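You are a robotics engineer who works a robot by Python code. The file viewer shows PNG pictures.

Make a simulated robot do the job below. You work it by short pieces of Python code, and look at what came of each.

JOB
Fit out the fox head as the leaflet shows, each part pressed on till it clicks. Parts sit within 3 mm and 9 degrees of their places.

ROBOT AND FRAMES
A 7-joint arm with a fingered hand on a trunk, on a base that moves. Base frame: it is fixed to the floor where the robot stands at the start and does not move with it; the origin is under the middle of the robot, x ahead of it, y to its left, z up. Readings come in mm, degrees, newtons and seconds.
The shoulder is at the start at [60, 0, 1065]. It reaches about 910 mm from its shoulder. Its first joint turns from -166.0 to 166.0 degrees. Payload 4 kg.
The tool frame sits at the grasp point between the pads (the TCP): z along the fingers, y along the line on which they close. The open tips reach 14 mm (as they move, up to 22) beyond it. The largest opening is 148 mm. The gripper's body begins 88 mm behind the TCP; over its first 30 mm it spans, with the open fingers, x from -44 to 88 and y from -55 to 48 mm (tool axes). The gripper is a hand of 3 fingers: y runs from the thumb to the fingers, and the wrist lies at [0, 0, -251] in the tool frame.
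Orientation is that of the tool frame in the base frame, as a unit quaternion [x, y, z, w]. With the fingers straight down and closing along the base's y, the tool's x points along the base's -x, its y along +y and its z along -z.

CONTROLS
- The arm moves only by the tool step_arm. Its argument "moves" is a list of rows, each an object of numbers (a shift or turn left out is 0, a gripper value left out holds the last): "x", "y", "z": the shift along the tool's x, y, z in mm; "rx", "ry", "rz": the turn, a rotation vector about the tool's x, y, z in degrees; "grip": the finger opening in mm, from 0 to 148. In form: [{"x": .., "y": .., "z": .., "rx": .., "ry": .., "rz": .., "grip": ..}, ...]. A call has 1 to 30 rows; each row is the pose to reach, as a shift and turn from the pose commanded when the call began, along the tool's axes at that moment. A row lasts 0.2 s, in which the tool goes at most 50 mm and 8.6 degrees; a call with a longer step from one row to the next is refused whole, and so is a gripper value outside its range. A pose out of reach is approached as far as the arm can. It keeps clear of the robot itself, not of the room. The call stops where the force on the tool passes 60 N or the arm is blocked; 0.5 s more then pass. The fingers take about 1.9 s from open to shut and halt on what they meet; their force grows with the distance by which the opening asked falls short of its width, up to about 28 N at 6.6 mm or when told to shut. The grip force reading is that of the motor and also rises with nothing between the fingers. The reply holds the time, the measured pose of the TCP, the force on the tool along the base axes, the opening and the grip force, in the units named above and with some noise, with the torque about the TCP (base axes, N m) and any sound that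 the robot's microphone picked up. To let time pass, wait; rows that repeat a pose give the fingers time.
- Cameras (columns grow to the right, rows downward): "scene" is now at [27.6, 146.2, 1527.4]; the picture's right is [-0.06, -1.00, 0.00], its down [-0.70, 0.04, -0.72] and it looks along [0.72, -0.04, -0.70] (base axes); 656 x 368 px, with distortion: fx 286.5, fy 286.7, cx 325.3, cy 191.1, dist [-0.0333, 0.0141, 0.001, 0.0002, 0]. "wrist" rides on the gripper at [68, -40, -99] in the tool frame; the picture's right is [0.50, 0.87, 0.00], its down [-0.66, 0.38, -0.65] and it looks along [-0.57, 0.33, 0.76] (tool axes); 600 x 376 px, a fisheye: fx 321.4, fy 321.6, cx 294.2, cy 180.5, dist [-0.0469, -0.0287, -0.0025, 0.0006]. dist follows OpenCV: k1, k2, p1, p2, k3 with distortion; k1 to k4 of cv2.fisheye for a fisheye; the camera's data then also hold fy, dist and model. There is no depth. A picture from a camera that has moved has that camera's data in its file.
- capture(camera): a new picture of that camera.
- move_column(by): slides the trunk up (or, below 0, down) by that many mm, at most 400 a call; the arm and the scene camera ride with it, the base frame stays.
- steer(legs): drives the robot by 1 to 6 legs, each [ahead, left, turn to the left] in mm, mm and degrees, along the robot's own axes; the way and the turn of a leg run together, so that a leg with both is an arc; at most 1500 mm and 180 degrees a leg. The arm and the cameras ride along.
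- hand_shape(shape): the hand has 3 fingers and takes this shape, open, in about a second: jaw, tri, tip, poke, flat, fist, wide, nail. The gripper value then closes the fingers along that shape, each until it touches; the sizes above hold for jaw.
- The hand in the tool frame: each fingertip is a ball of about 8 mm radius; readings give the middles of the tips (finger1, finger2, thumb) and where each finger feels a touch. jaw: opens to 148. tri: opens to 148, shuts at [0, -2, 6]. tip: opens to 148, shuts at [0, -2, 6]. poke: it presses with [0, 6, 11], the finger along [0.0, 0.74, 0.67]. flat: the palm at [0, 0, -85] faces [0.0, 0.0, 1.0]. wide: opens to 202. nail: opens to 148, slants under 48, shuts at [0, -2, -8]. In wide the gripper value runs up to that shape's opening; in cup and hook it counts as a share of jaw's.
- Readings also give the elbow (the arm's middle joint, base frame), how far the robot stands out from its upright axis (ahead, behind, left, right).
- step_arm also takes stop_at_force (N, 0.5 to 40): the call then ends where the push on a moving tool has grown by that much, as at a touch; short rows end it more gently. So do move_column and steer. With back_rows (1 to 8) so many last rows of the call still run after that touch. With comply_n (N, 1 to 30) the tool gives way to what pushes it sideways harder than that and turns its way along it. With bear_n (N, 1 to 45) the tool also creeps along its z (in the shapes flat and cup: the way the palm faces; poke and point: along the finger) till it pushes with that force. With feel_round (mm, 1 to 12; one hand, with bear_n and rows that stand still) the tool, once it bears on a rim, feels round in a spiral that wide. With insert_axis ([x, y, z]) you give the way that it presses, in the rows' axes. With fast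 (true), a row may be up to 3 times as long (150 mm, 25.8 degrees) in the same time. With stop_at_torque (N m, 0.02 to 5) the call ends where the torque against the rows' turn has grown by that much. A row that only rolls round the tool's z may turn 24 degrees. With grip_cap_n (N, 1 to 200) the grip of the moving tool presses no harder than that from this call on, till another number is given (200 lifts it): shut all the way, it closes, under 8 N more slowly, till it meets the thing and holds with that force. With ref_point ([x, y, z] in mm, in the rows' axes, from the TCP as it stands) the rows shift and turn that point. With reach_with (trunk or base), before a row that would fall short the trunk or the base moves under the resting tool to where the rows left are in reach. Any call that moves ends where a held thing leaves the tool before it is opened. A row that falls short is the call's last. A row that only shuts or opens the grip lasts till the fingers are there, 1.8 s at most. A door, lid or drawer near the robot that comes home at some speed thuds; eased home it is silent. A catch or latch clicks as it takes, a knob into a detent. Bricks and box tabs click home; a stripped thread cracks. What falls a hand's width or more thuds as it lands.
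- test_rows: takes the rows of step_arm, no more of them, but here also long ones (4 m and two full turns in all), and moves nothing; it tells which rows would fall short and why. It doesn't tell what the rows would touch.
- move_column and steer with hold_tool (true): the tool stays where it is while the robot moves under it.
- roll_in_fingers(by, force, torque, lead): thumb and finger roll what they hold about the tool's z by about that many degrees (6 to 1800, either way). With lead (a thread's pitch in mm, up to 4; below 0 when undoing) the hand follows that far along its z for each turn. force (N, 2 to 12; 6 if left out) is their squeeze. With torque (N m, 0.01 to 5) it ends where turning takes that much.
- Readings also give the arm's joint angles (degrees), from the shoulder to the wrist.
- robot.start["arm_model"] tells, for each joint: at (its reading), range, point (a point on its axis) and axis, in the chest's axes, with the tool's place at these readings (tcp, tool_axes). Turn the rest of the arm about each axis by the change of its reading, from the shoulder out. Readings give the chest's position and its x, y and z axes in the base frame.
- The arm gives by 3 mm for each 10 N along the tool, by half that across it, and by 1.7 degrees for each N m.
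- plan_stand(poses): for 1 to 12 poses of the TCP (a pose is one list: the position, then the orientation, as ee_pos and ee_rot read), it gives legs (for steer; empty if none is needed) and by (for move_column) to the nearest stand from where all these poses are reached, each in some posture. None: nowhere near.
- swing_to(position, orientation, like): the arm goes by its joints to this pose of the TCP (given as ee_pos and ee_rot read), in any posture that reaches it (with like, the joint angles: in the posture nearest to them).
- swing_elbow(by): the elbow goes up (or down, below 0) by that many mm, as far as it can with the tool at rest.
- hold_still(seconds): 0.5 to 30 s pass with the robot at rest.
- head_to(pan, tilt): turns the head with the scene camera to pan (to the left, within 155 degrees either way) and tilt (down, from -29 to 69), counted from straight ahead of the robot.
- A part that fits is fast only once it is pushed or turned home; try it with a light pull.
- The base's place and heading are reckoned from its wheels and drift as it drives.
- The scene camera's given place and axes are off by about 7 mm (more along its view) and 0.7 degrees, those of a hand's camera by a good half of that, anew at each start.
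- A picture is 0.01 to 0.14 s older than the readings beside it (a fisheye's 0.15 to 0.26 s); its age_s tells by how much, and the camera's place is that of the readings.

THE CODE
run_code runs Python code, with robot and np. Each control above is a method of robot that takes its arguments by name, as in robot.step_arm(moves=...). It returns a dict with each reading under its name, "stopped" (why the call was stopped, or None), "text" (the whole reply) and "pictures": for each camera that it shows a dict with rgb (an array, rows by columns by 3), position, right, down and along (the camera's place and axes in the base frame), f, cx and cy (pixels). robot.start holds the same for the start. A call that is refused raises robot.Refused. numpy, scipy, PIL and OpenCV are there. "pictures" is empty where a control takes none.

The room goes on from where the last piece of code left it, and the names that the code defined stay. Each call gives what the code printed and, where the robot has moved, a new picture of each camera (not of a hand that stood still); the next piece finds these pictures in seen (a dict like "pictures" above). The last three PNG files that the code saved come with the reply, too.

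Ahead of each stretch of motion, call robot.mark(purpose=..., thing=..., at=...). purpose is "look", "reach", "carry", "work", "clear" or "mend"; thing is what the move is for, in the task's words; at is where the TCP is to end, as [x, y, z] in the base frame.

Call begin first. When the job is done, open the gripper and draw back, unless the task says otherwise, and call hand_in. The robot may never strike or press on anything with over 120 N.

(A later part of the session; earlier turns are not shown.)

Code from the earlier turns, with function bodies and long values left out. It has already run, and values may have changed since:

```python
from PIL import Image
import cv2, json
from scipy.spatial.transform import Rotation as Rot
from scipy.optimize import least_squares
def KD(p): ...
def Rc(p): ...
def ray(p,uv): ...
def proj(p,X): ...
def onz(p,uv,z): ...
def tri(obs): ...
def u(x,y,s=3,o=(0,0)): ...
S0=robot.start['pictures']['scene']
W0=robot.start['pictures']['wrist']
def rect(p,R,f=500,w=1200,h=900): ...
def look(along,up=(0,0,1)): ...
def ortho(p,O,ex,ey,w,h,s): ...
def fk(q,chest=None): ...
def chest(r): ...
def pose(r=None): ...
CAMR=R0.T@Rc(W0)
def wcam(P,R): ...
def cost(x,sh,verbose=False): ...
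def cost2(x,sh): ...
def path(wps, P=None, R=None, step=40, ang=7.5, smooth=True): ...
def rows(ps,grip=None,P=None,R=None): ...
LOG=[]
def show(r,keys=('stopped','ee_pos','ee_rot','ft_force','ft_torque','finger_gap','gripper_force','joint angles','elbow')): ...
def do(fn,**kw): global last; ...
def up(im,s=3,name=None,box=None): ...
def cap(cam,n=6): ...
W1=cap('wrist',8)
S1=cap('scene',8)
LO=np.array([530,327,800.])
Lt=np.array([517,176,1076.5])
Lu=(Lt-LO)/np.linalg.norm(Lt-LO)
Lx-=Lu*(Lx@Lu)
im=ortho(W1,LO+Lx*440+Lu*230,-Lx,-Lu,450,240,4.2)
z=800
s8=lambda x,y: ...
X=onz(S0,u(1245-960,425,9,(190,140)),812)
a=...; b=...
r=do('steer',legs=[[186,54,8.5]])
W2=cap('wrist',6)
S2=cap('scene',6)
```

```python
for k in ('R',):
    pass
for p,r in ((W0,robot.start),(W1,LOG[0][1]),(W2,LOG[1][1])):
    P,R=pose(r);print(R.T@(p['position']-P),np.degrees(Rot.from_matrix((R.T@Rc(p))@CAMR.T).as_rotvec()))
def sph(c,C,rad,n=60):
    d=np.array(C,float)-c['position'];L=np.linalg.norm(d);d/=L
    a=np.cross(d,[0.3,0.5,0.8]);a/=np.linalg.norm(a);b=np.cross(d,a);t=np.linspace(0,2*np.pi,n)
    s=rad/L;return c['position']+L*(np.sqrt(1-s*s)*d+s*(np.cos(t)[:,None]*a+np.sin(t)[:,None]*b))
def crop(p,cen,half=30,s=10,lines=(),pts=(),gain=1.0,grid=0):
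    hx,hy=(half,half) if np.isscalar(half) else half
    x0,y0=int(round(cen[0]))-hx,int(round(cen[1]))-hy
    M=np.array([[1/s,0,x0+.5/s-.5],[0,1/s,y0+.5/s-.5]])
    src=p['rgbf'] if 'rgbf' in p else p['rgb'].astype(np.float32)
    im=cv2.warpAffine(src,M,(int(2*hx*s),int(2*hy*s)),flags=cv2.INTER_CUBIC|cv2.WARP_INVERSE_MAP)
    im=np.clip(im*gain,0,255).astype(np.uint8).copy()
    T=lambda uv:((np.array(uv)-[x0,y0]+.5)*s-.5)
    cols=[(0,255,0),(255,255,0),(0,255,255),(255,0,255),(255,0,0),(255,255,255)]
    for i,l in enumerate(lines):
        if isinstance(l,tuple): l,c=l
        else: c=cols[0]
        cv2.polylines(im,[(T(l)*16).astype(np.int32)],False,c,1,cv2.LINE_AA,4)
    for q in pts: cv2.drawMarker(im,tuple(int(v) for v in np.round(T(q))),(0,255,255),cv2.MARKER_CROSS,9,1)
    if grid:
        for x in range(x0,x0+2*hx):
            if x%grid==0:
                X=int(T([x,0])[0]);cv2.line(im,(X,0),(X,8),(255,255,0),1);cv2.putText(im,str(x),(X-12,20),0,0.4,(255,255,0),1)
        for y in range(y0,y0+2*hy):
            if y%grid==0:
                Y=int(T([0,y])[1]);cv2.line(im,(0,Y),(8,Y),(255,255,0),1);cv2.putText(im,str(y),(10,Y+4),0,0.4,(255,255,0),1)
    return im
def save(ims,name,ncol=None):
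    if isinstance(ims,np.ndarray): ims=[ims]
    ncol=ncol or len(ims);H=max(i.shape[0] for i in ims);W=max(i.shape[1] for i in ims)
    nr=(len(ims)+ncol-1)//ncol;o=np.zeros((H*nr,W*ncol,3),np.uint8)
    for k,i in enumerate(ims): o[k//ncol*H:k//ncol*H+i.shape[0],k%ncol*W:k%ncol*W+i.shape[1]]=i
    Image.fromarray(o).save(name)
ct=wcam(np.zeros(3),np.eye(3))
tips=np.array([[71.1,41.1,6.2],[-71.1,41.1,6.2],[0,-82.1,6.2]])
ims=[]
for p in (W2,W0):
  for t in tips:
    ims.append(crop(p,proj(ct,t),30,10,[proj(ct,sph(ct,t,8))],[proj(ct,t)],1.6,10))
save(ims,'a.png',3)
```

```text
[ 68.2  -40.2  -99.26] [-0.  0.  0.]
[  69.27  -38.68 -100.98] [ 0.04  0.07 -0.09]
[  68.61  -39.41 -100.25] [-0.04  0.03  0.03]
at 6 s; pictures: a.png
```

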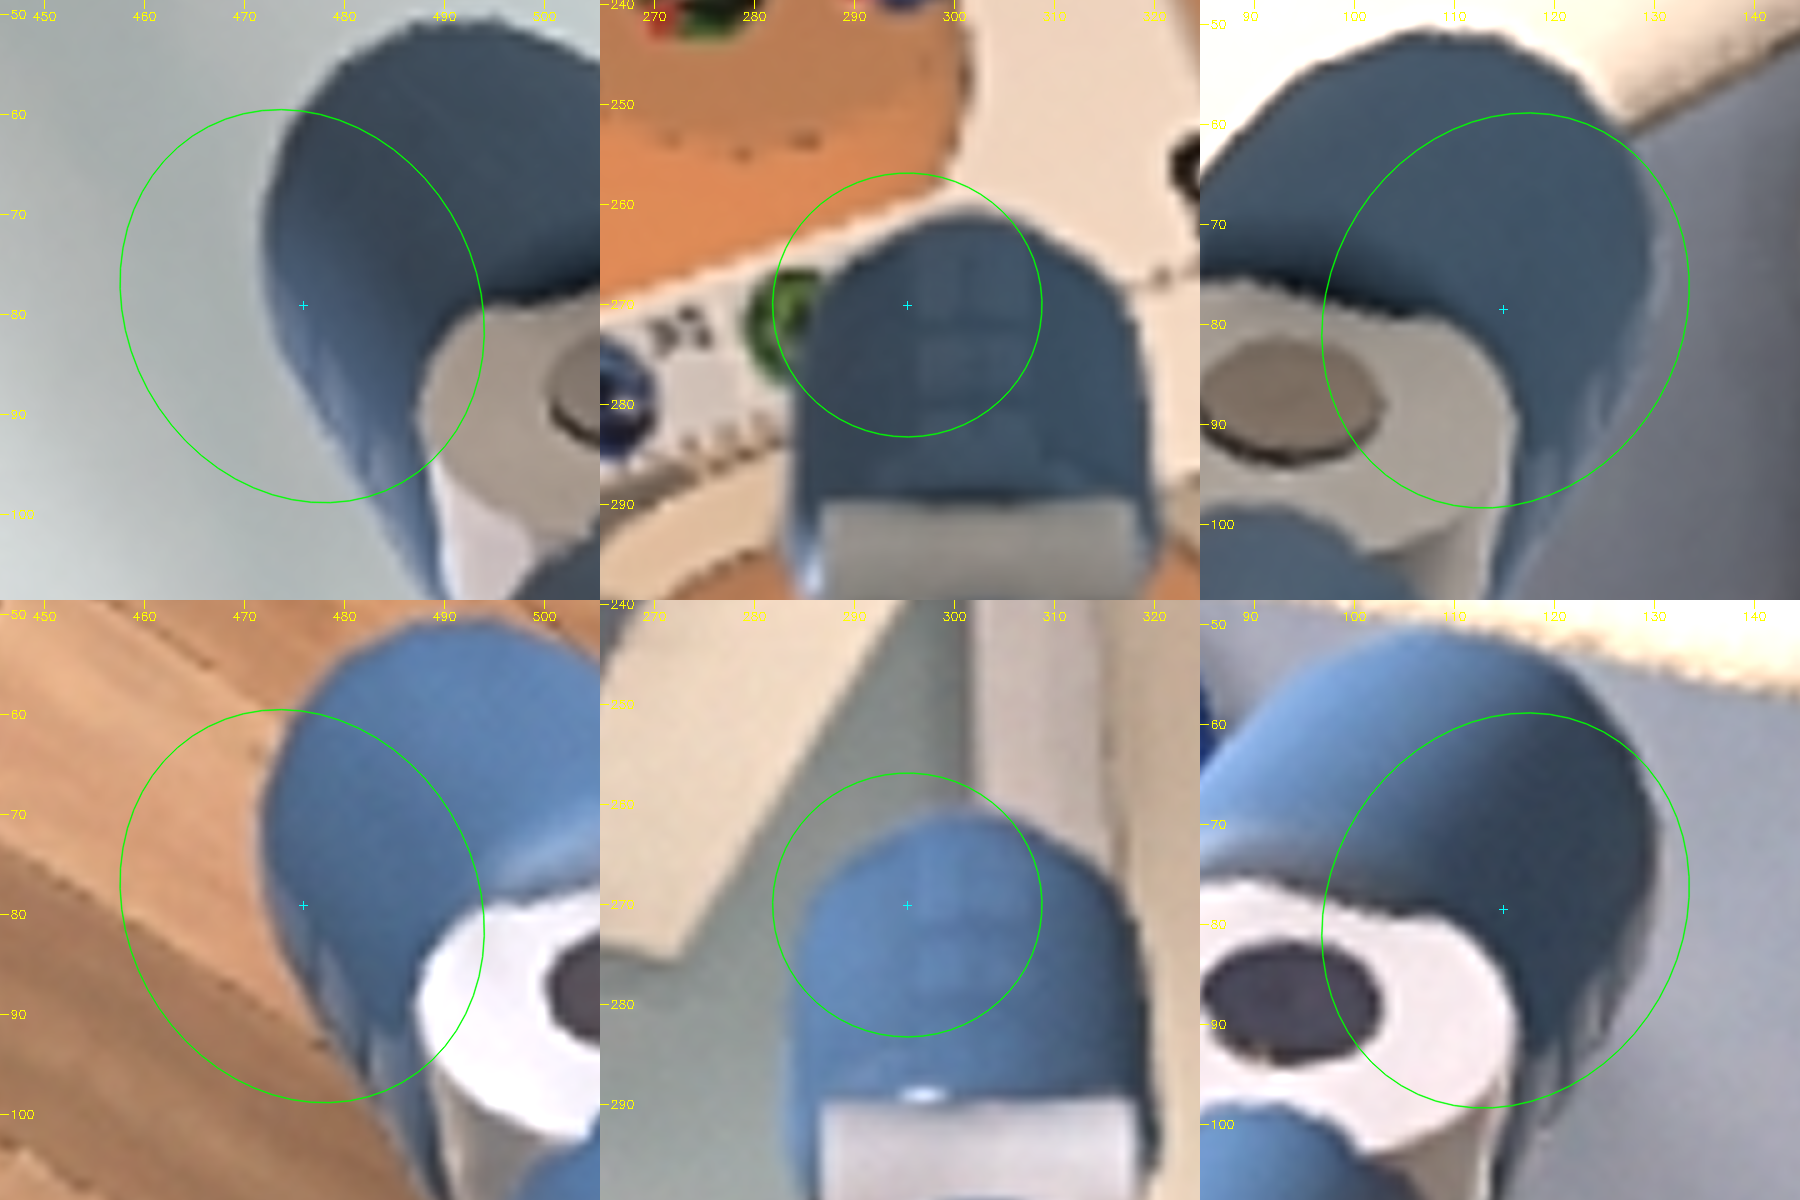

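```python
Hc=np.array([790,-108,1000.])
a=crop(S2,proj(S2,Hc)+[-5,-2],(55,62),10,grid=10)
b=crop(S1,proj(S1,Hc)+[-3,-2],(40,62),10,grid=10)
Image.fromarray(np.hstack([a,b])).save('a.png')
im=ortho(W1,LO+Lx*340+Lu*285,-Lx,-Lu,210,95,9)
Image.fromarray(np.clip(im*1.5,0,255).astype(np.uint8)).save('l.png')
```

```text
at 6 s; pictures: a.png, l.png
```

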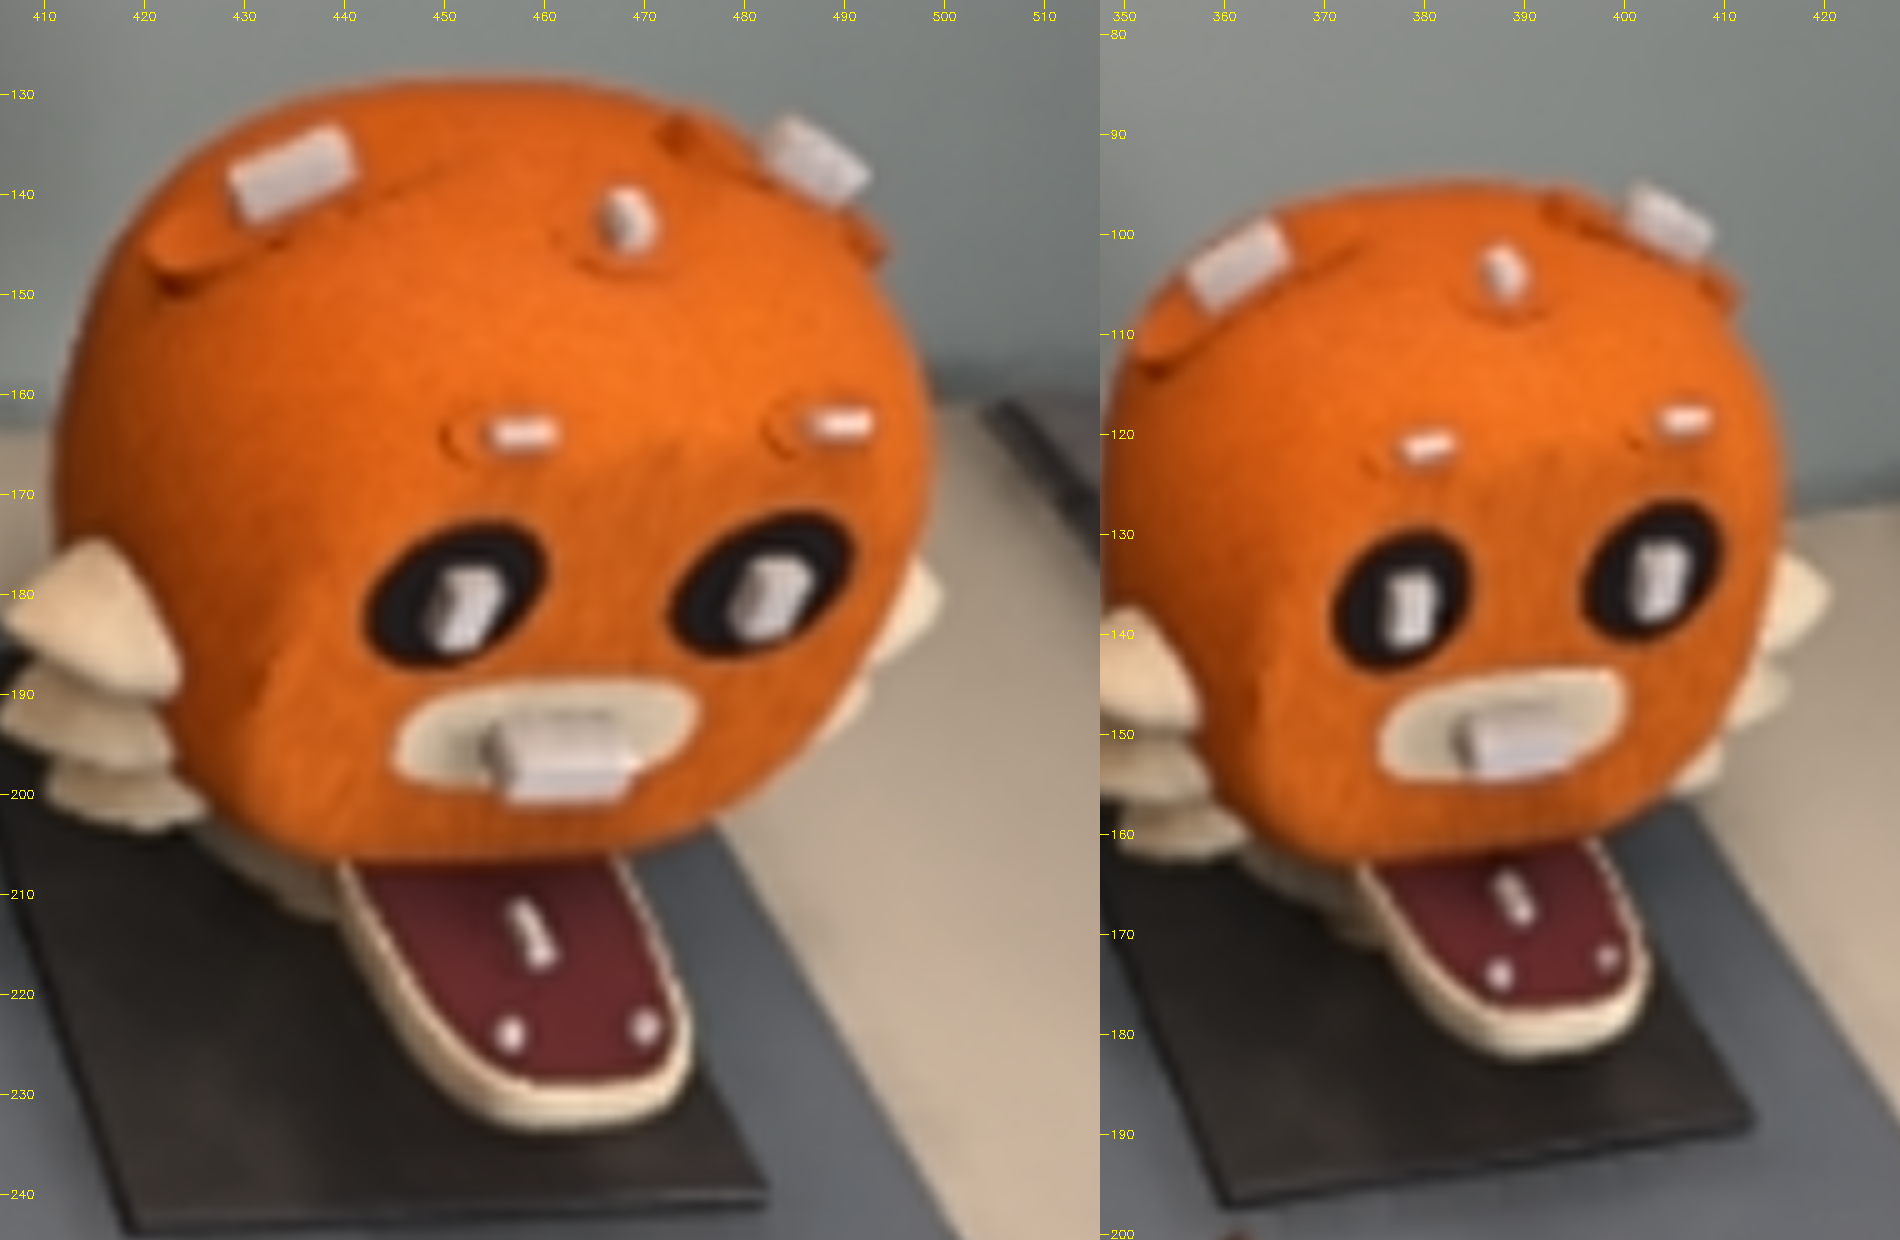

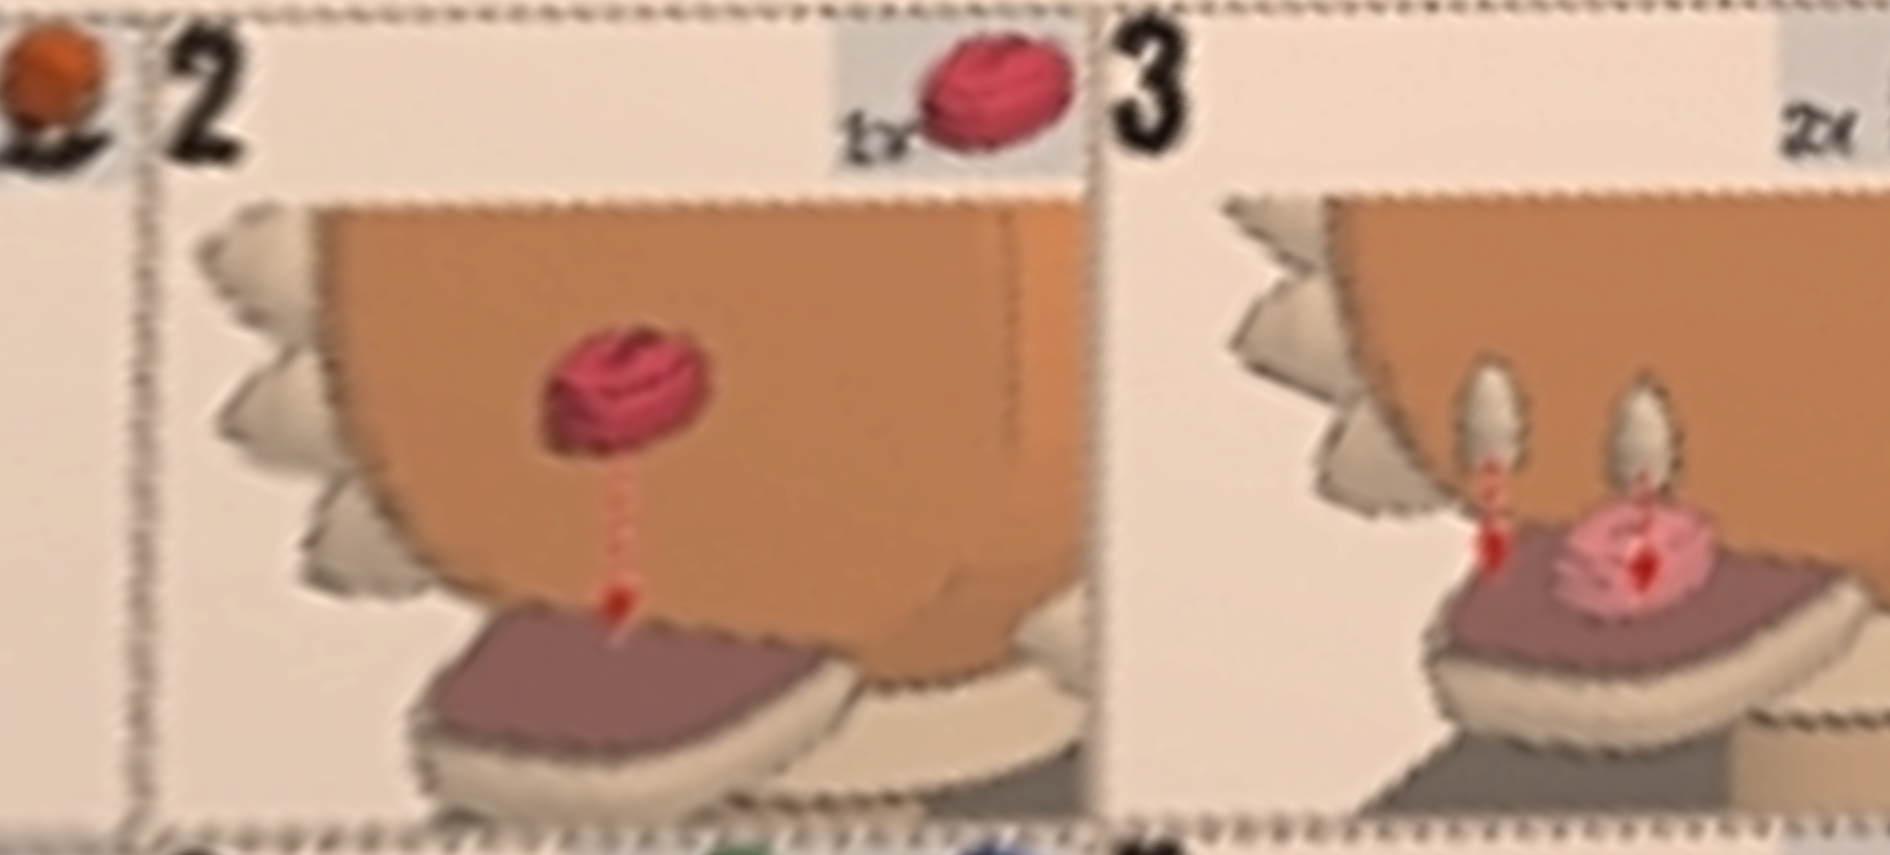

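```python
CAMp=np.array([68.4,-39.6,-99.9])
V={}
def addview(n,p,stand): V[n]=dict(p=p,stand=stand)
for n,p,s in [('S1',S1,0),('W0',W0,0),('W1',W1,0),('S2',S2,1),('W2',W2,1)]: addview(n,p,s)
STAND={0:np.array([0,0.]),1:np.array([180,68.])};REF=1
OBS={}
def ob(view,d,f=lambda x,y:np.array([x,y],float),sig=0.4):
    for k,v in d.items(): OBS.setdefault(k,{})[view]=(f(*v),sig)
ob('S2',dict(tongue=(458.75,214.05),thL=(456.65,223.95),thR=(470.15,223.35),plFL=(418.05,242.75),plFR=(482.35,239.25),eyeL=(451.05,180.05),eyeR=(481.65,179.15),brL=(457.85,163.95),brR=(489.75,162.95),tuft=(468.45,142.55),earL=(434.75,138.05),earR=(487.25,136.85),muz=(461.35,196.25)),sig=.3)
ob('S1',dict(tongue=(389.05,166.25),thL=(387.55,174.05),thR=(398.35,172.25),plFL=(359.95,196.35),plFR=(412.95,188.55),eyeL=(377.65,136.55),eyeR=(402.75,133.65),brL=(380.25,121.15),brR=(406.15,118.55),tuft=(387.95,103.75),earL=(361.35,103.15),earR=(404.45,98.75),muz=(389.35,150.75)),sig=.3)
ob('W0',dict(tongue=(325,997),thL=(352,916),thR=(268,884),plFR=(288,675),eyeL=(280,1375),eyeR=(99,1285),brL=(192,1527),brR=(18,1422),tuft=(120,1670),muz=(258,1168),earR=(32,1637),matNR=(196,80),ptooth=(422,480),pbr1=(443,338),pbr2=(313,411)),lambda x,y:u(x,y,8,(0,30)))
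ob('S1',dict(matNR=(1250,1215),ptooth=(820,1036),pbr1=(849,1127),pbr2=(958,1043)),s8)
ob('S1',dict(lfTF=(933,299),lfTN=(897,566),matNL=(618,831),tc=(541,868),mpeg=(658,724),lfB=(971,485)),u,.6)
ob('S2',dict(lfTF=(1122,383),lfTN=(1082,737),matNL=(719,969),tc=(631,1002),mpeg=(773,862),matNR=(1612,916),ptooth=(1408,799),pbr1=(1421,846),pbr2=(1471,811),lfB=(1133,578)),u,.6)
ob('W0',dict(matNL=(1003,341),tc=(1106,330),mpeg=(899,441),lfTN=(410,524),lfBN=(772,358),nose=(829,599)),u,.6)
ob('W1',dict(matNL=(110,95),mpeg=(178,165),lfTN=(627,1050),lfBN=(377,212),g1=(765,90),g2=(1087,18),g3=(1203,149),g4=(989,203),g5=(711,291),g6=(1110,407),g7=(1333,320),brL=(1318,903),brR=(1312,945),tuft=(1413,902)),u,.6)
ob('W2',dict(matNL=(30,455),mpeg=(94,615),lfTF=(1276,925),g1=(553,525),g2=(862,447),g3=(924,608),g4=(714,675),g5=(492,743),g6=(778,870),g7=(1000,797),earL=(1138,1094),nose=(478,228)),u,.6)
def corrected(p,x6,drift=None,stand=None):
    q=dict(p);C=Rc(p);pos=p['position']+C@x6[:3];C=C@Rot.from_rotvec(np.radians(x6[3:])).as_matrix()
    if drift is not None:
        Z=Rot.from_rotvec([0,0,np.radians(drift[2])]).as_matrix();o=np.r_[STAND[stand],0]
        pos=Z@(pos-o)+o+[drift[0],drift[1],0];C=Z@C
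    q.update(position=pos,right=C[:,0],down=C[:,1],along=C[:,2]);return q
CAL=dict(w=np.zeros(6),s=np.zeros(6),d={});LM={}
def cv(n):
    v=V[n];return corrected(v['p'],CAL['w'] if v['p']['model']=='fisheye' else CAL['s'],CAL['d'].get(v['stand']),v['stand'])
# mirror symmetry of the fingers about the plane through the tool axis and the camera
SYM=[((93.7,87.7),(509,87.7)),((74.5,165.5),(536.5,164))];MID=[(302.0,290),(301.6,336.5)]
nS=np.array([0.5,0.8660254,0])
def symres(xw):
    c=corrected(wcam(np.zeros(3),np.eye(3)),xw);o=[]
    M=np.eye(3)-2*np.outer(nS,nS)
    for a,b in SYM:
        da=ray(c,a);db=M@ray(c,b);pb=M@c['position']
        X=c['position']+da*(100 if a[1]<100 else 70)
        # mirrored ray must meet the first: use depth guess from finger plane x=+12 (thumb's side)
        t=(12-c['position'][0])/da[0];X=c['position']+da*t
        o+=list((proj(c,M@X)-b)/0.7)
    for m in MID:
        d=ray(c,m);X=c['position']+d*(165 if m[1]<300 else 145);o.append(X@nS/0.4)
    return o
def BA(verbose=True,extra=None):
    names=[k for k in OBS if len(OBS[k])>=2];st=[s for s in STAND if s!=REF]
    for k in names:
        if k not in LM: LM[k]=tri([(cv(v),o[0]) for v,o in OBS[k].items()])[0]
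    x0=np.r_[CAL['w'],CAL['s'],np.ravel([CAL['d'].get(s,np.zeros(3)) for s in st]),np.ravel([LM[k] for k in names])]
    byv={v:[(i,OBS[k][v]) for i,k in enumerate(names) if v in OBS[k]] for v in V}
    def setx(x):
        CAL['w']=x[:6];CAL['s']=x[6:12];CAL['d']={s:x[12+3*i:15+3*i] for i,s in enumerate(st)}
        X=x[12+3*len(st):].reshape(-1,3)
        for k,p in zip(names,X): LM[k]=p
        return X
    def res(x):
        X=setx(x);o=[x[:3]/2.5,x[3:6]/0.3,x[6:9]/5,x[9:12]/0.5]+[CAL['d'][s]/[4,4,0.4] for s in st]+[symres(x[:6])]
        for v,l in byv.items():
            if l: o.append(((proj(cv(v),X[[i for i,_ in l]])-[q[0] for _,q in l])/np.array([q[1] for _,q in l])[:,None]).ravel())
        if extra: o.append(extra())
        return np.concatenate(o)
    s=least_squares(res,x0,loss='soft_l1',f_scale=2,x_scale='jac');setx(s.x)
    sd=np.sqrt(np.diag(np.linalg.pinv(s.jac.T@s.jac)))
    print('cost',s.cost,'w',CAL['w'],sd[:6],'\ns',CAL['s'],'d',CAL['d'],'sym',np.array(symres(CAL['w'])))
    if verbose:
        for i,k in enumerate(names): print(k,LM[k],sd[12+3*len(st)+3*i:][:3].round(1),{v:round(float(np.linalg.norm(proj(cv(v),LM[k])-o[0])),1) for v,o in OBS[k].items()})
def ex1():
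    return np.array([LM['matNL'][2]-LM['matNR'][2],LM['tc'][2]-LM['matNL'][2]+1,LM['plFL'][2]-LM['plFR'][2],LM['eyeL'][2]-LM['eyeR'][2],LM['brL'][2]-LM['brR'][2],LM['earL'][2]-LM['earR'][2],LM['thL'][2]-LM['thR'][2],LM['lfTF'][2]-LM['lfTN'][2]])/0.7
BA(extra=ex1)
```

```text
cost 57.91006788978606 w [-3.82  2.19  1.45 -0.75  0.13  0.41] [0.23 1.74 1.73 0.15 0.06 0.07] 
s [ 1.55 -2.07  1.81  0.23  0.04 -0.3 ] d {0: array([-3.88,  0.98,  0.26])} sym [ 1.82  1.39 -3.8  -1.12  0.31 -1.89]
tongue [ 756.8  -104.82  926.77] [4.5 3.2 5. ] {'S2': 0.1, 'S1': 0.1, 'W0': 0.1}
thL [720.03 -91.8  925.75] [3.2 2.8 4.2] {'S2': 0.1, 'S1': 0.3, 'W0': 0.2}
thR [ 726.17 -129.23  925.78] [3.3 3.  4.2] {'S2': 0.0, 'S1': 0.1, 'W0': 0.1}
plFL [729.47 -13.4  815.92] [4.  2.5 5.7] {'S2': 0.1, 'S1': 0.2}
plFR [ 761.98 -212.38  815.87] [4.5 4.1 5.6] {'S2': 0.5, 'S1': 0.3, 'W0': 0.4}
eyeL [ 781.34  -57.62 1028.44] [3.6 2.6 3.7] {'S2': 0.1, 'S1': 0.1, 'W0': 0.2}
eyeR [ 794.74 -140.65 1028.43] [3.7 3.1 3.7] {'S2': 0.1, 'S1': 0.0, 'W0': 0.3}
brL [ 780.45  -58.05 1083.41] [1.6 2.  2.6] {'S2': 0.1, 'S1': 0.0, 'W0': 0.3, 'W1': 0.6}
brR [ 792.89 -140.09 1083.7 ] [1.8 2.4 2.6] {'S2': 0.2, 'S1': 0.1, 'W0': 0.1, 'W1': 0.6}
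tuft [ 838.    -89.33 1110.52] [1.9 2.2 2.6] {'S2': 0.1, 'S1': 0.2, 'W0': 0.2, 'W1': 0.6}
earL [ 865.05  -11.04 1099.55] [1.9 2.  2.7] {'S2': 0.3, 'S1': 0.1, 'W2': 0.8}
earR [ 890.66 -156.43 1099.53] [2.8 2.7 2.7] {'S2': 0.1, 'S1': 0.1, 'W0': 0.2}
muz [ 782.36 -103.55  972.04] [4.7 3.2 4.7] {'S2': 0.1, 'S1': 0.1, 'W0': 0.2}
matNR [ 560.15 -292.66  819.34] [1.9 3.2 3.4] {'W0': 0.1, 'S1': 0.2, 'S2': 0.5}
ptooth [ 655.38 -143.38  826.03] [4.8 4.1 6.6] {'W0': 0.1, 'S1': 0.2, 'S2': 0.1}
pbr1 [ 610.29 -145.35  821.07] [4.3 4.  6.5] {'W0': 0.1, 'S1': 0.2, 'S2': 0.2}
pbr2 [ 652.63 -201.96  821.2 ] [4.7 4.6 6.5] {'W0': 0.1, 'S1': 0.0, 'S2': 0.2}
lfTF [ 924.95  148.91 1083.69] [1.9 1.8 2.5] {'S1': 0.7, 'S2': 0.6, 'W2': 0.4}
lfTN [ 510.31  181.3  1082.99] [1.1 1.3 2.4] {'S1': 3.9, 'S2': 0.8, 'W0': 0.4, 'W1': 0.5}
matNL [439.64 449.38 819.39] [1.3 0.9 3.3] {'S1': 0.7, 'S2': 0.5, 'W0': 0.7, 'W1': 0.5, 'W2': 0.5}
tc [403.89 507.76 818.35] [2.  1.6 3.4] {'S1': 0.6, 'S2': 1.5, 'W0': 3.0}
mpeg [490.69 402.83 904.53] [1.2 0.9 3. ] {'S1': 0.5, 'S2': 1.1, 'W0': 0.8, 'W1': 0.3, 'W2': 0.8}
lfB [935.73 105.3  815.43] [21.   3.1 18.7] {'S1': 0.4, 'S2': 0.3}
lfBN [524.96 330.91 818.22] [1.1 1.1 3.8] {'W0': 0.8, 'W1': 0.5}
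nose [688.35 457.38 831.43] [0.9 0.9 4. ] {'W0': 0.4, 'W2': 0.2}
g1 [680.32 313.93 833.4 ] [0.9 1.5 3.9] {'W1': 0.5, 'W2': 0.7}
g2 [827.89 302.69 834.72] [1.7 1.7 4. ] {'W1': 0.4, 'W2': 0.4}
g3 [824.38 261.89 909.52] [1.7 1.9 3.5] {'W1': 0.7, 'W2': 0.8}
g4 [726.45 270.74 911.99] [1.1 1.8 3.4] {'W1': 0.4, 'W2': 0.5}
g5 [626.82 280.39 915.11] [0.8 1.8 3.4] {'W1': 0.2, 'W2': 0.3}
g6 [721.24 228.58 986.46] [1.1 2.1 3. ] {'W1': 0.2, 'W2': 0.3}
g7 [818.49 224.17 990.48] [1.7 2.1 3. ] {'W1': 0.5, 'W2': 0.6}
at 6 s; pictures: none, as the robot has not moved
```

```python
def unit(v): v=np.array(v,float);return v/np.linalg.norm(v)
def frame(z,y):
    z=unit(z);y=np.array(y,float);y=unit(y-z*(y@z));return np.array([np.cross(y,z),y,z]).T
def rot(axis,deg): return Rot.from_rotvec(unit(axis)*np.radians(deg)).as_matrix()
def hd(deg): return np.array([np.cos(np.radians(deg)),np.sin(np.radians(deg)),0])
Z=np.array([0,0,1.])
def toolof(p):
    R=Rc(p)@CAMR.T;return p['position']-R@CAMp,R
def now():
    p=robot.capture(camera='wrist')['pictures']['wrist'];P,R=toolof(p);U,_,Vt=np.linalg.svd(R);return P,U@Vt
print(now(),pose())
print(tri([(cv('S1'),u(681,687)),(cv('W0'),u(845,497))]),onz(cv('S1'),u(681,687),827),onz(cv('W0'),u(845,497),827))
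Tg=onz(cv('W0'),u(845,497),827)
yd=hd(-90)
Rg=frame(-Z*np.cos(np.radians(12))+yd*np.sin(np.radians(12)),yd)
Pa=Tg-yd*10-Rg[:,2]*105
P,R=now()
ps=path([(Pa+[20,10,45],Rg),(Pa,Rg)],P,R)
print(Pa,len(ps),robot.test_rows(moves=rows(ps,None,P,R))['text'])
```

```text
(array([ 748.57,  491.77, 1095.54]), array([[ 0.52,  0.76,  0.39],
       [ 0.82, -0.57,  0.  ],
       [ 0.22,  0.32, -0.92]])) (array([ 748.4,  491.7, 1095.1]), array([[ 0.52,  0.76,  0.39],
       [ 0.82, -0.57,  0.  ],
       [ 0.22,  0.32, -0.92]]))
(array([602.31, 424.89, 819.81]), [0.1, 0.1]) [596.54 421.67 827.  ] [597.03 422.66 827.  ]
[597.03 454.5  929.71] 10 every row is in reach
fingertips at the last pose, as now bent (base frame): [[670.0, 413.0, 933.0], [528.0, 412.0, 933.0], [598.0, 533.0, 907.0]]
at 6 s; pictures: scene, wrist
```

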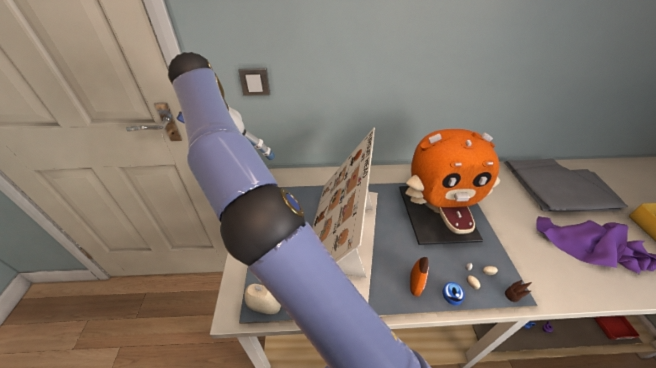

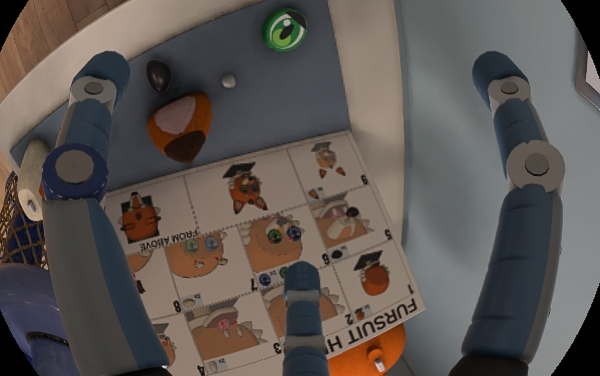

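```python
CMD=None
def go(wps,grip=None,step=40,ang=7.5,g0=None,hold=0,quiet=False,**kw):
    global CMD
    P,R=now()
    ps=path(wps,P,R,step,ang)
    ps+= [ps[-1]]*hold
    g=grip
    if grip is not None and g0 is not None: g=np.linspace(g0,grip,len(ps)+1)[1:]
    assert len(ps)<=30,len(ps)
    r=do('step_arm',moves=rows(ps,g,P,R),**kw)
    P2,R2=now()
    if not quiet:
        show(r);print('err',P2-ps[-1][0],np.degrees(Rot.from_matrix(R2@ps[-1][1].T).as_rotvec()))
    return r
robot.mark(purpose='reach',thing='tongue',at=Pa.tolist())
r=go([(Pa+[20,10,45],Rg),(Pa,Rg)],grip=85)
W3=cap('wrist');S3=cap('scene',3);addview('W3',W3,1);print(r['fingertips'])
up(W3,3,'w.png');save(crop(W3,proj(cv('W3'),Tg),50,12,gain=1.4,grid=10),'a.png')
```

```text
{'stopped': None, 'ee_pos': [597.3, 451.9, 929.2], 'ee_rot': [0.994, -0.002, 0.002, 0.105], 'ft_force': [0.6, -0.7, -0.8], 'ft_torque': [-0.05, -0.02, 0.02], 'finger_gap': 84.2, 'gripper_force': 0.1, 'joint angles': [-69.7, 52.6, -51.8, 75.0, 30.1, 76.8, 118.8], 'elbow': [324.5, 347.0, 1250.7]}
["joints allow a turn about the tool's z of: [70.0, -330.0]"]
err [-0.36 -1.97 -1.36] [-0.06 -0.11 -0.19]
[[43.1, 24.3, 5.9], [-43.0, 25.4, 6.7], [-0.4, -49.5, 5.9]]
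at 9 s; pictures: scene, wrist, w.png, a.png
```

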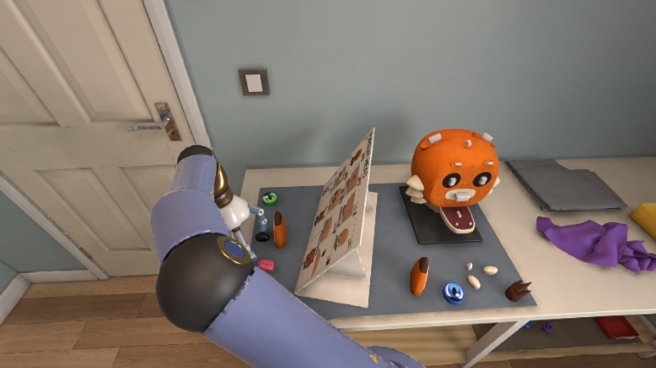

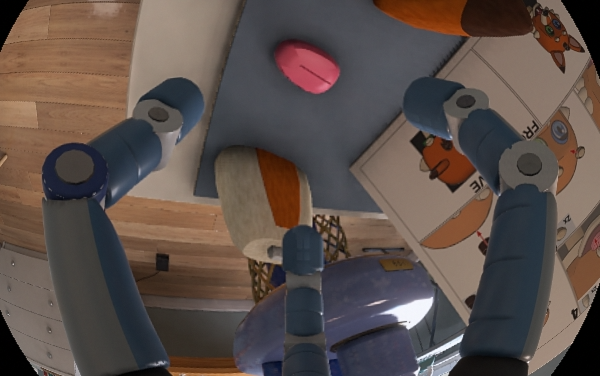

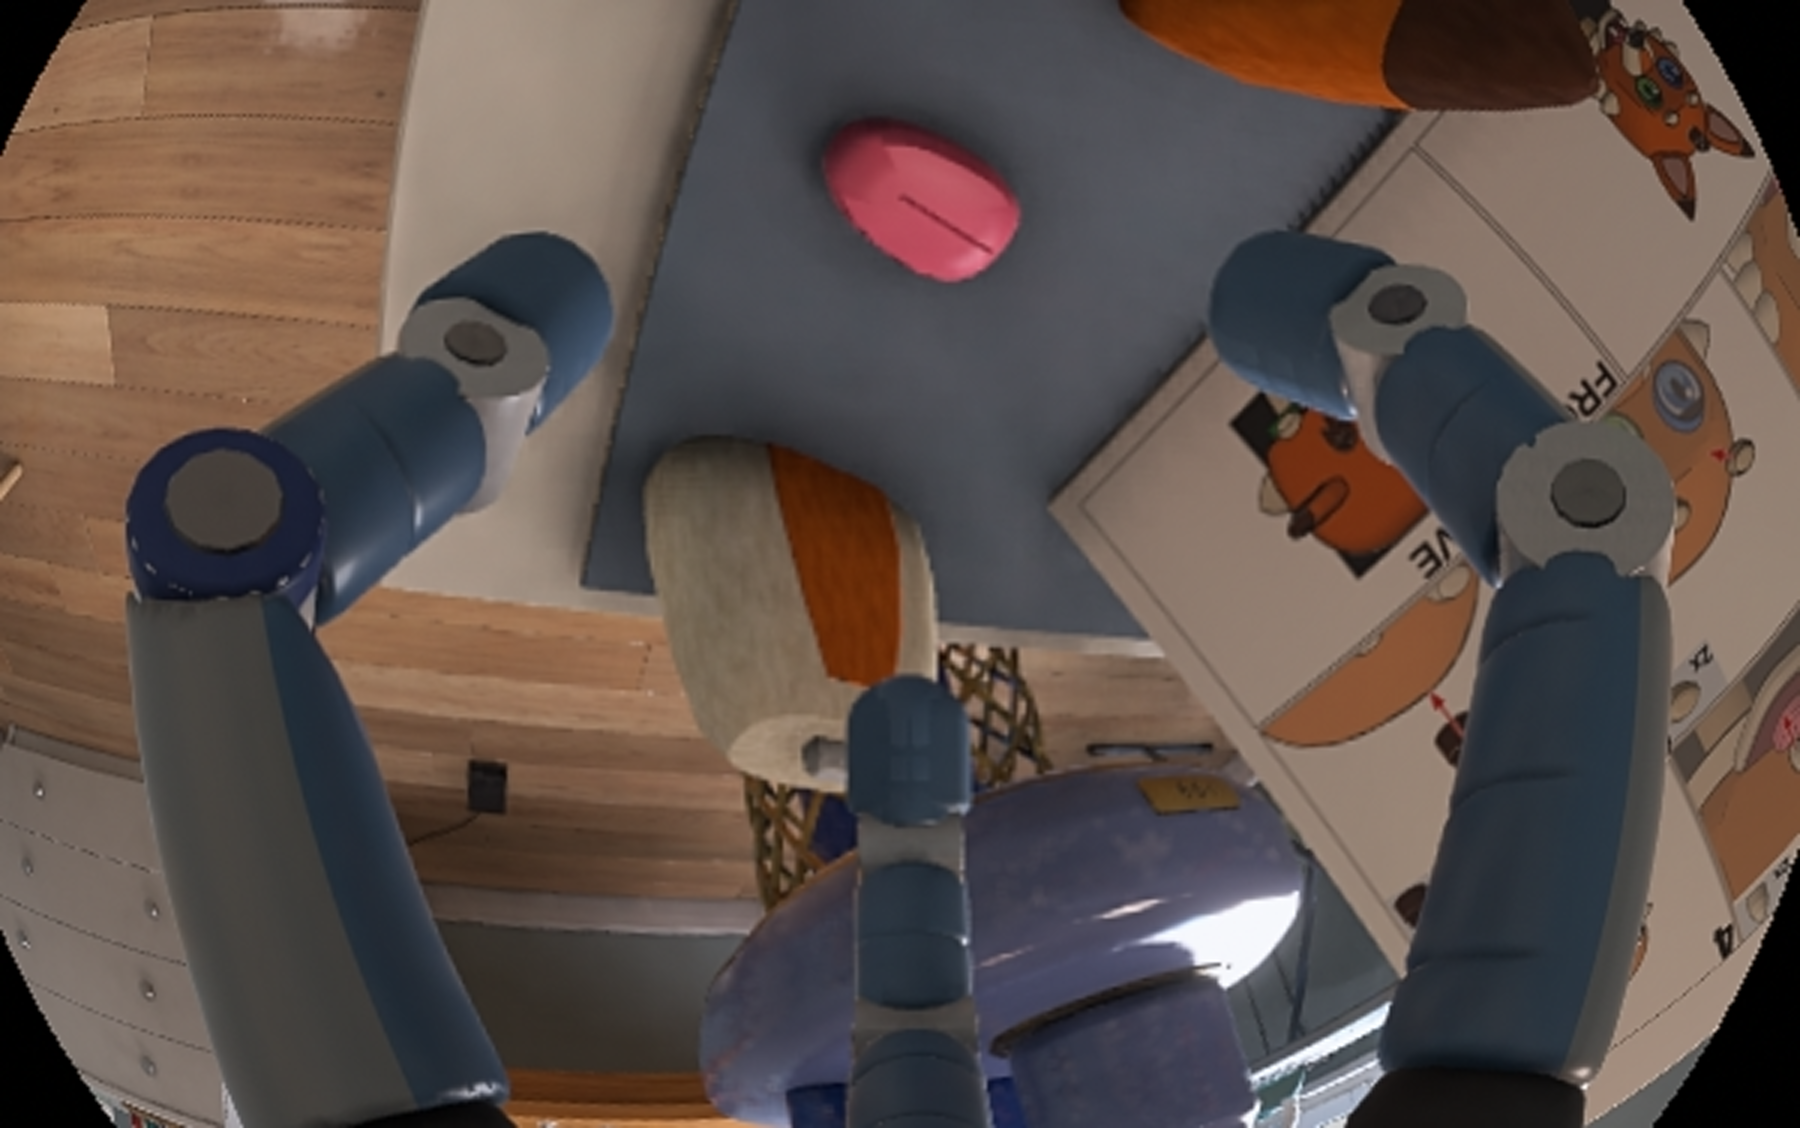

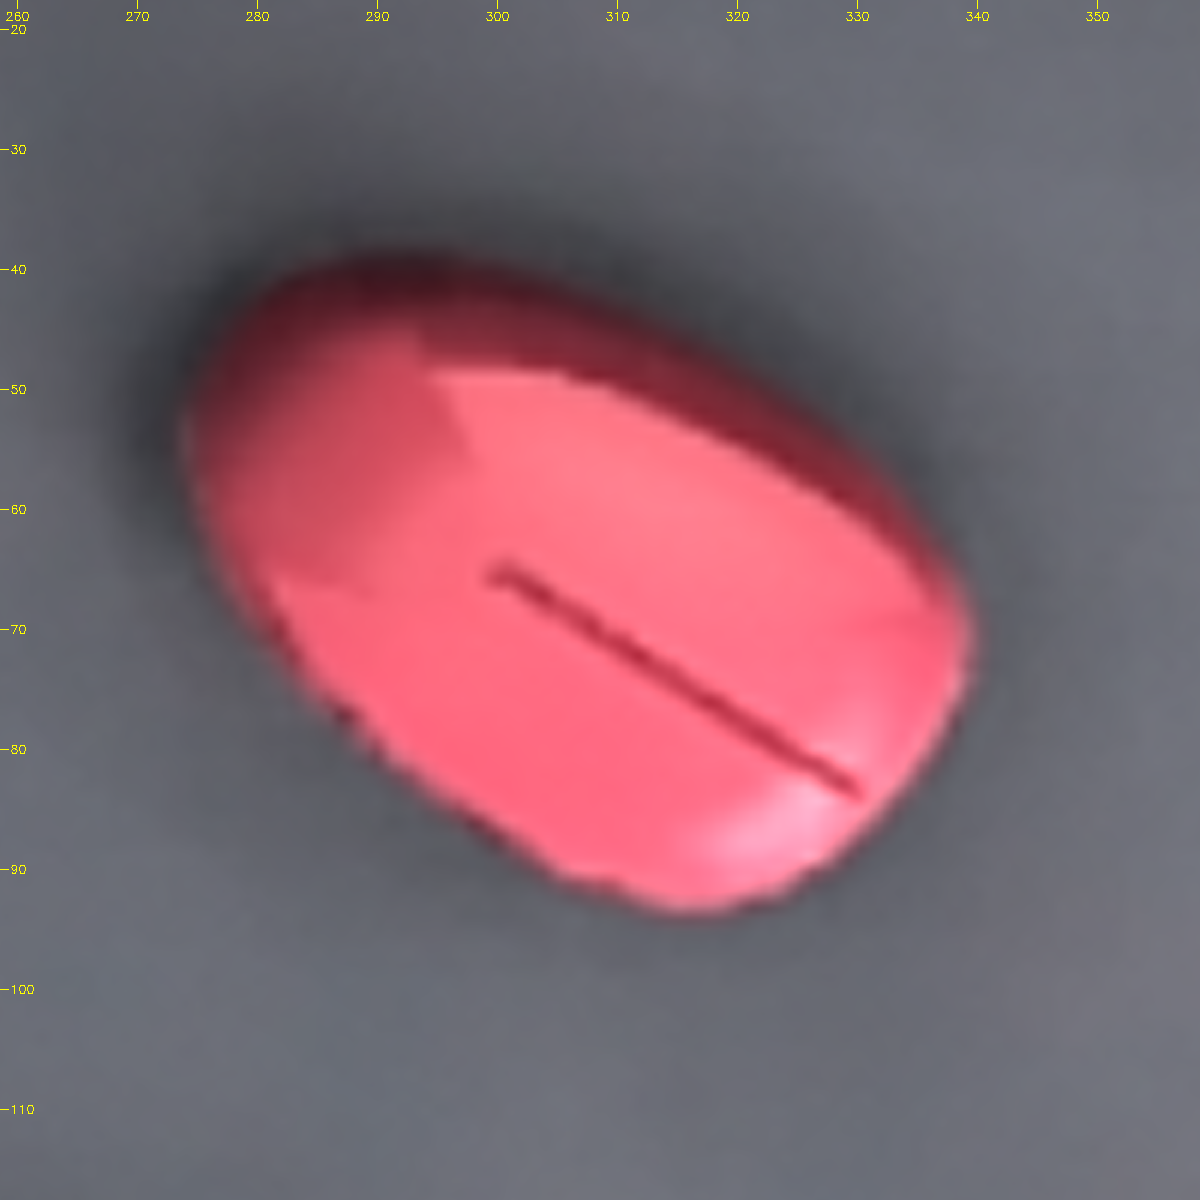

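```python
del OBS['lfTN']['S1']
ob('W3',dict(matNL=(582,585),lfBN=(1048,507),g1=(1416,148),mpeg=(838,758)),u,.6)
addview('S3',S3,1)
up(S3,8,'s.png',(235,170,385,320))
BA(False,ex1)
for k in('matNL','lfBN','g1','mpeg','tongue'): print(k,LM[k],{v:round(float(np.linalg.norm(proj(cv(v),LM[k])-o[0])),1) for v,o in OBS[k].items()})
def tcam(): return corrected(wcam(np.zeros(3),np.eye(3)),CAL['w'])
c=tcam();print(c['position'])
def onplane(p,uv,O,n):
    d=ray(p,uv);return p['position']+d*(((np.array(O)-p['position'])@n)/(d@n))[...,None]
for w in (9,11,13):
    print(w,[onplane(c,q,[w,0,0],np.array([1,0,0.])) for q in ((74.5,165.5),(93.7,87.7),u(474,344))])
for zt in (828,831,834,837):
    print(zt,onz(cv('W3'),(299.5,65),zt),onz(cv('W3'),(330.3,83.7),zt))
```

```text
cost 60.306824392162135 w [-3.71  1.39  3.49 -0.64  0.09  0.46] [0.22 1.53 1.21 0.13 0.06 0.07] 
s [ 1.64  2.32  1.58  0.33  0.09 -0.36] d {0: array([-4.89,  0.28,  0.26])} sym [ 1.71  0.7  -3.75 -1.76  0.12 -2.05]
matNL [438.26 449.66 814.13] {'S1': 0.7, 'S2': 0.8, 'W0': 1.1, 'W1': 0.6, 'W2': 1.0, 'W3': 1.1}
lfBN [523.78 329.97 820.24] {'W0': 1.4, 'W1': 1.9, 'W3': 0.9}
g1 [681.56 311.29 825.26] {'W1': 0.4, 'W2': 1.2, 'W3': 0.5}
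mpeg [490.   401.7  900.02] {'S1': 0.4, 'S2': 1.0, 'W0': 0.3, 'W1': 0.6, 'W2': 0.8, 'W3': 0.6}
tongue [ 757.66 -107.51  922.19] {'S2': 0.1, 'S1': 0.1, 'W0': 0.1}
[ 63.66 -41.15 -98.17]
9 [array([  9.  , -65.61, -52.83]), array([  9.  , -77.12, -23.09]), array([  9.  , -54.03, -23.  ])]
11 [array([ 11.  , -64.72, -54.48]), array([ 11.  , -75.8 , -25.84]), array([ 11.  , -53.56, -25.75])]
13 [array([ 13.  , -63.82, -56.14]), array([ 13.  , -74.49, -28.59]), array([ 13.  , -53.09, -28.5 ])]
828 [596.81 430.22 828.  ] [593.47 402.61 828.  ]
831 [597.82 431.54 831.  ] [594.53 404.37 831.  ]
834 [598.84 432.86 834.  ] [595.6  406.13 834.  ]
837 [599.85 434.19 837.  ] [596.67 407.9  837.  ]
at 9 s; pictures: s.png
```

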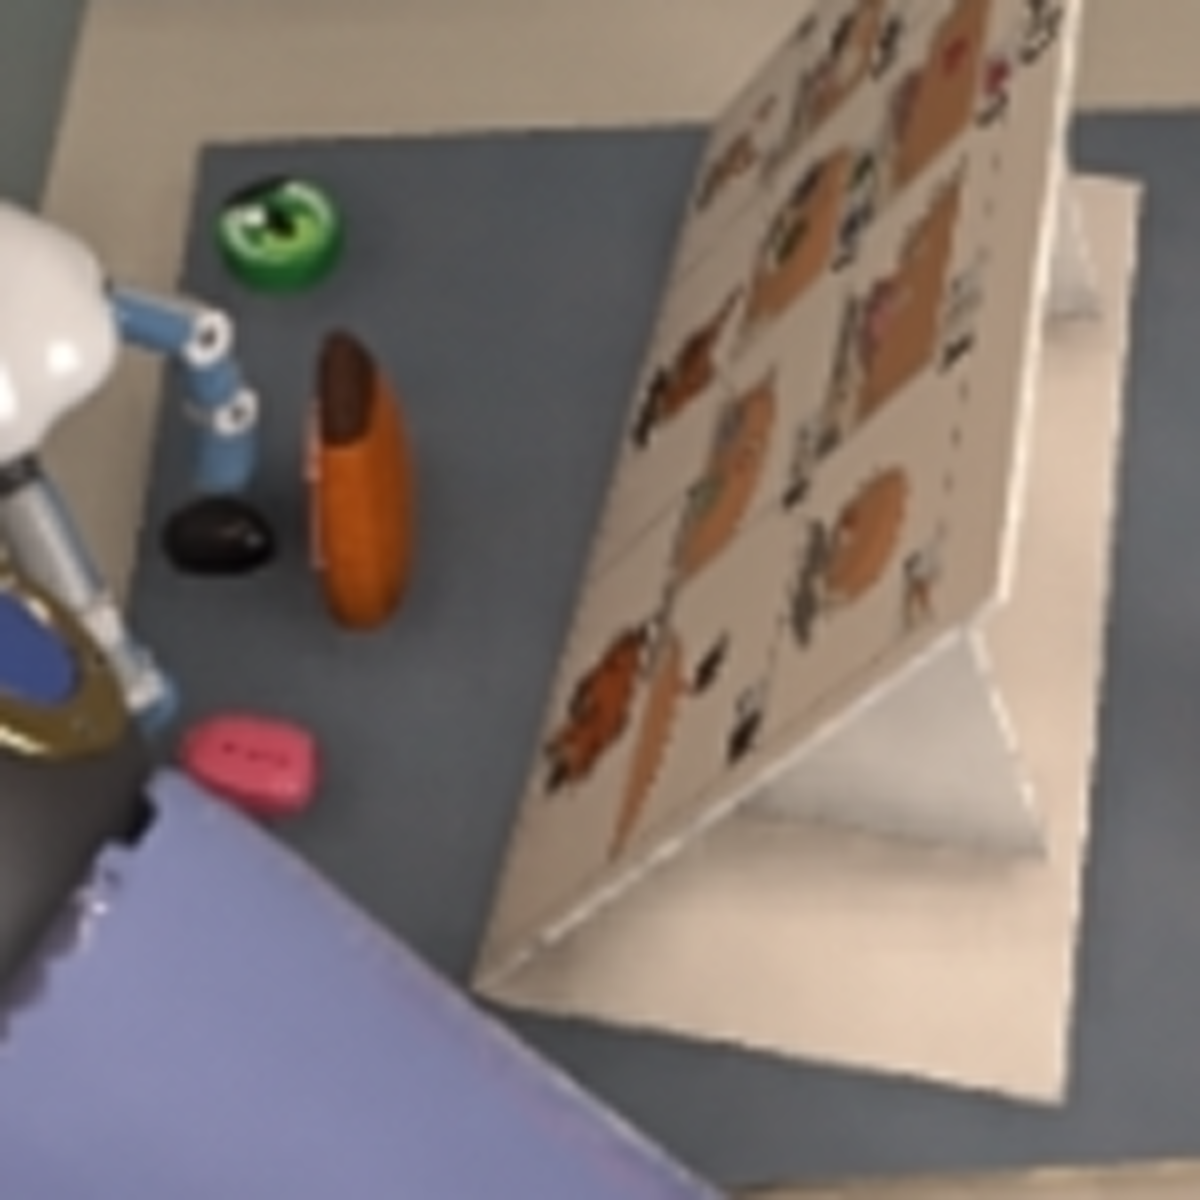

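```python
Tg=np.array([597.3,422,826]);yd=hd(83+180)
def tilted(yd,t): return frame(-Z*np.cos(np.radians(t))+yd*np.sin(np.radians(t)),yd)
Rg=tilted(yd,11)
Pa=Tg-yd*6-Rg[:,2]*48
robot.mark(purpose='reach',thing='tongue',at=(Tg-yd*6).tolist())
r=go([(Pa,Rg)],grip=52,step=25)
W4=cap('wrist');addview('W4',W4,1);print(r['fingertips'])
up(W4,3,'w.png');save(crop(W4,proj(cv('W4'),Tg),60,10,gain=1.4,grid=10),'a.png')
```

```text
{'stopped': None, 'ee_pos': [601.8, 437.3, 873.8], 'ee_rot': [0.994, -0.058, -0.008, 0.097], 'ft_force': [0.1, 0.4, -0.4], 'ft_torque': [0.03, 0.01, 0.01], 'finger_gap': 48.1, 'gripper_force': 0.1, 'joint angles': [-67.9, 55.8, -50.0, 79.8, 34.0, 70.6, 121.3], 'elbow': [331.8, 356.4, 1232.1]}
["joints allow a turn about the tool's z of: [60.0, -350.0]"]
err [ 1.05 -0.44  1.31] [-0.17  0.37  0.27]
[[24.3, 14.2, 3.9], [-23.9, 14.1, 4.1], [0.2, -30.1, 5.1]]
at 10 s; pictures: scene, wrist, w.png, a.png
```

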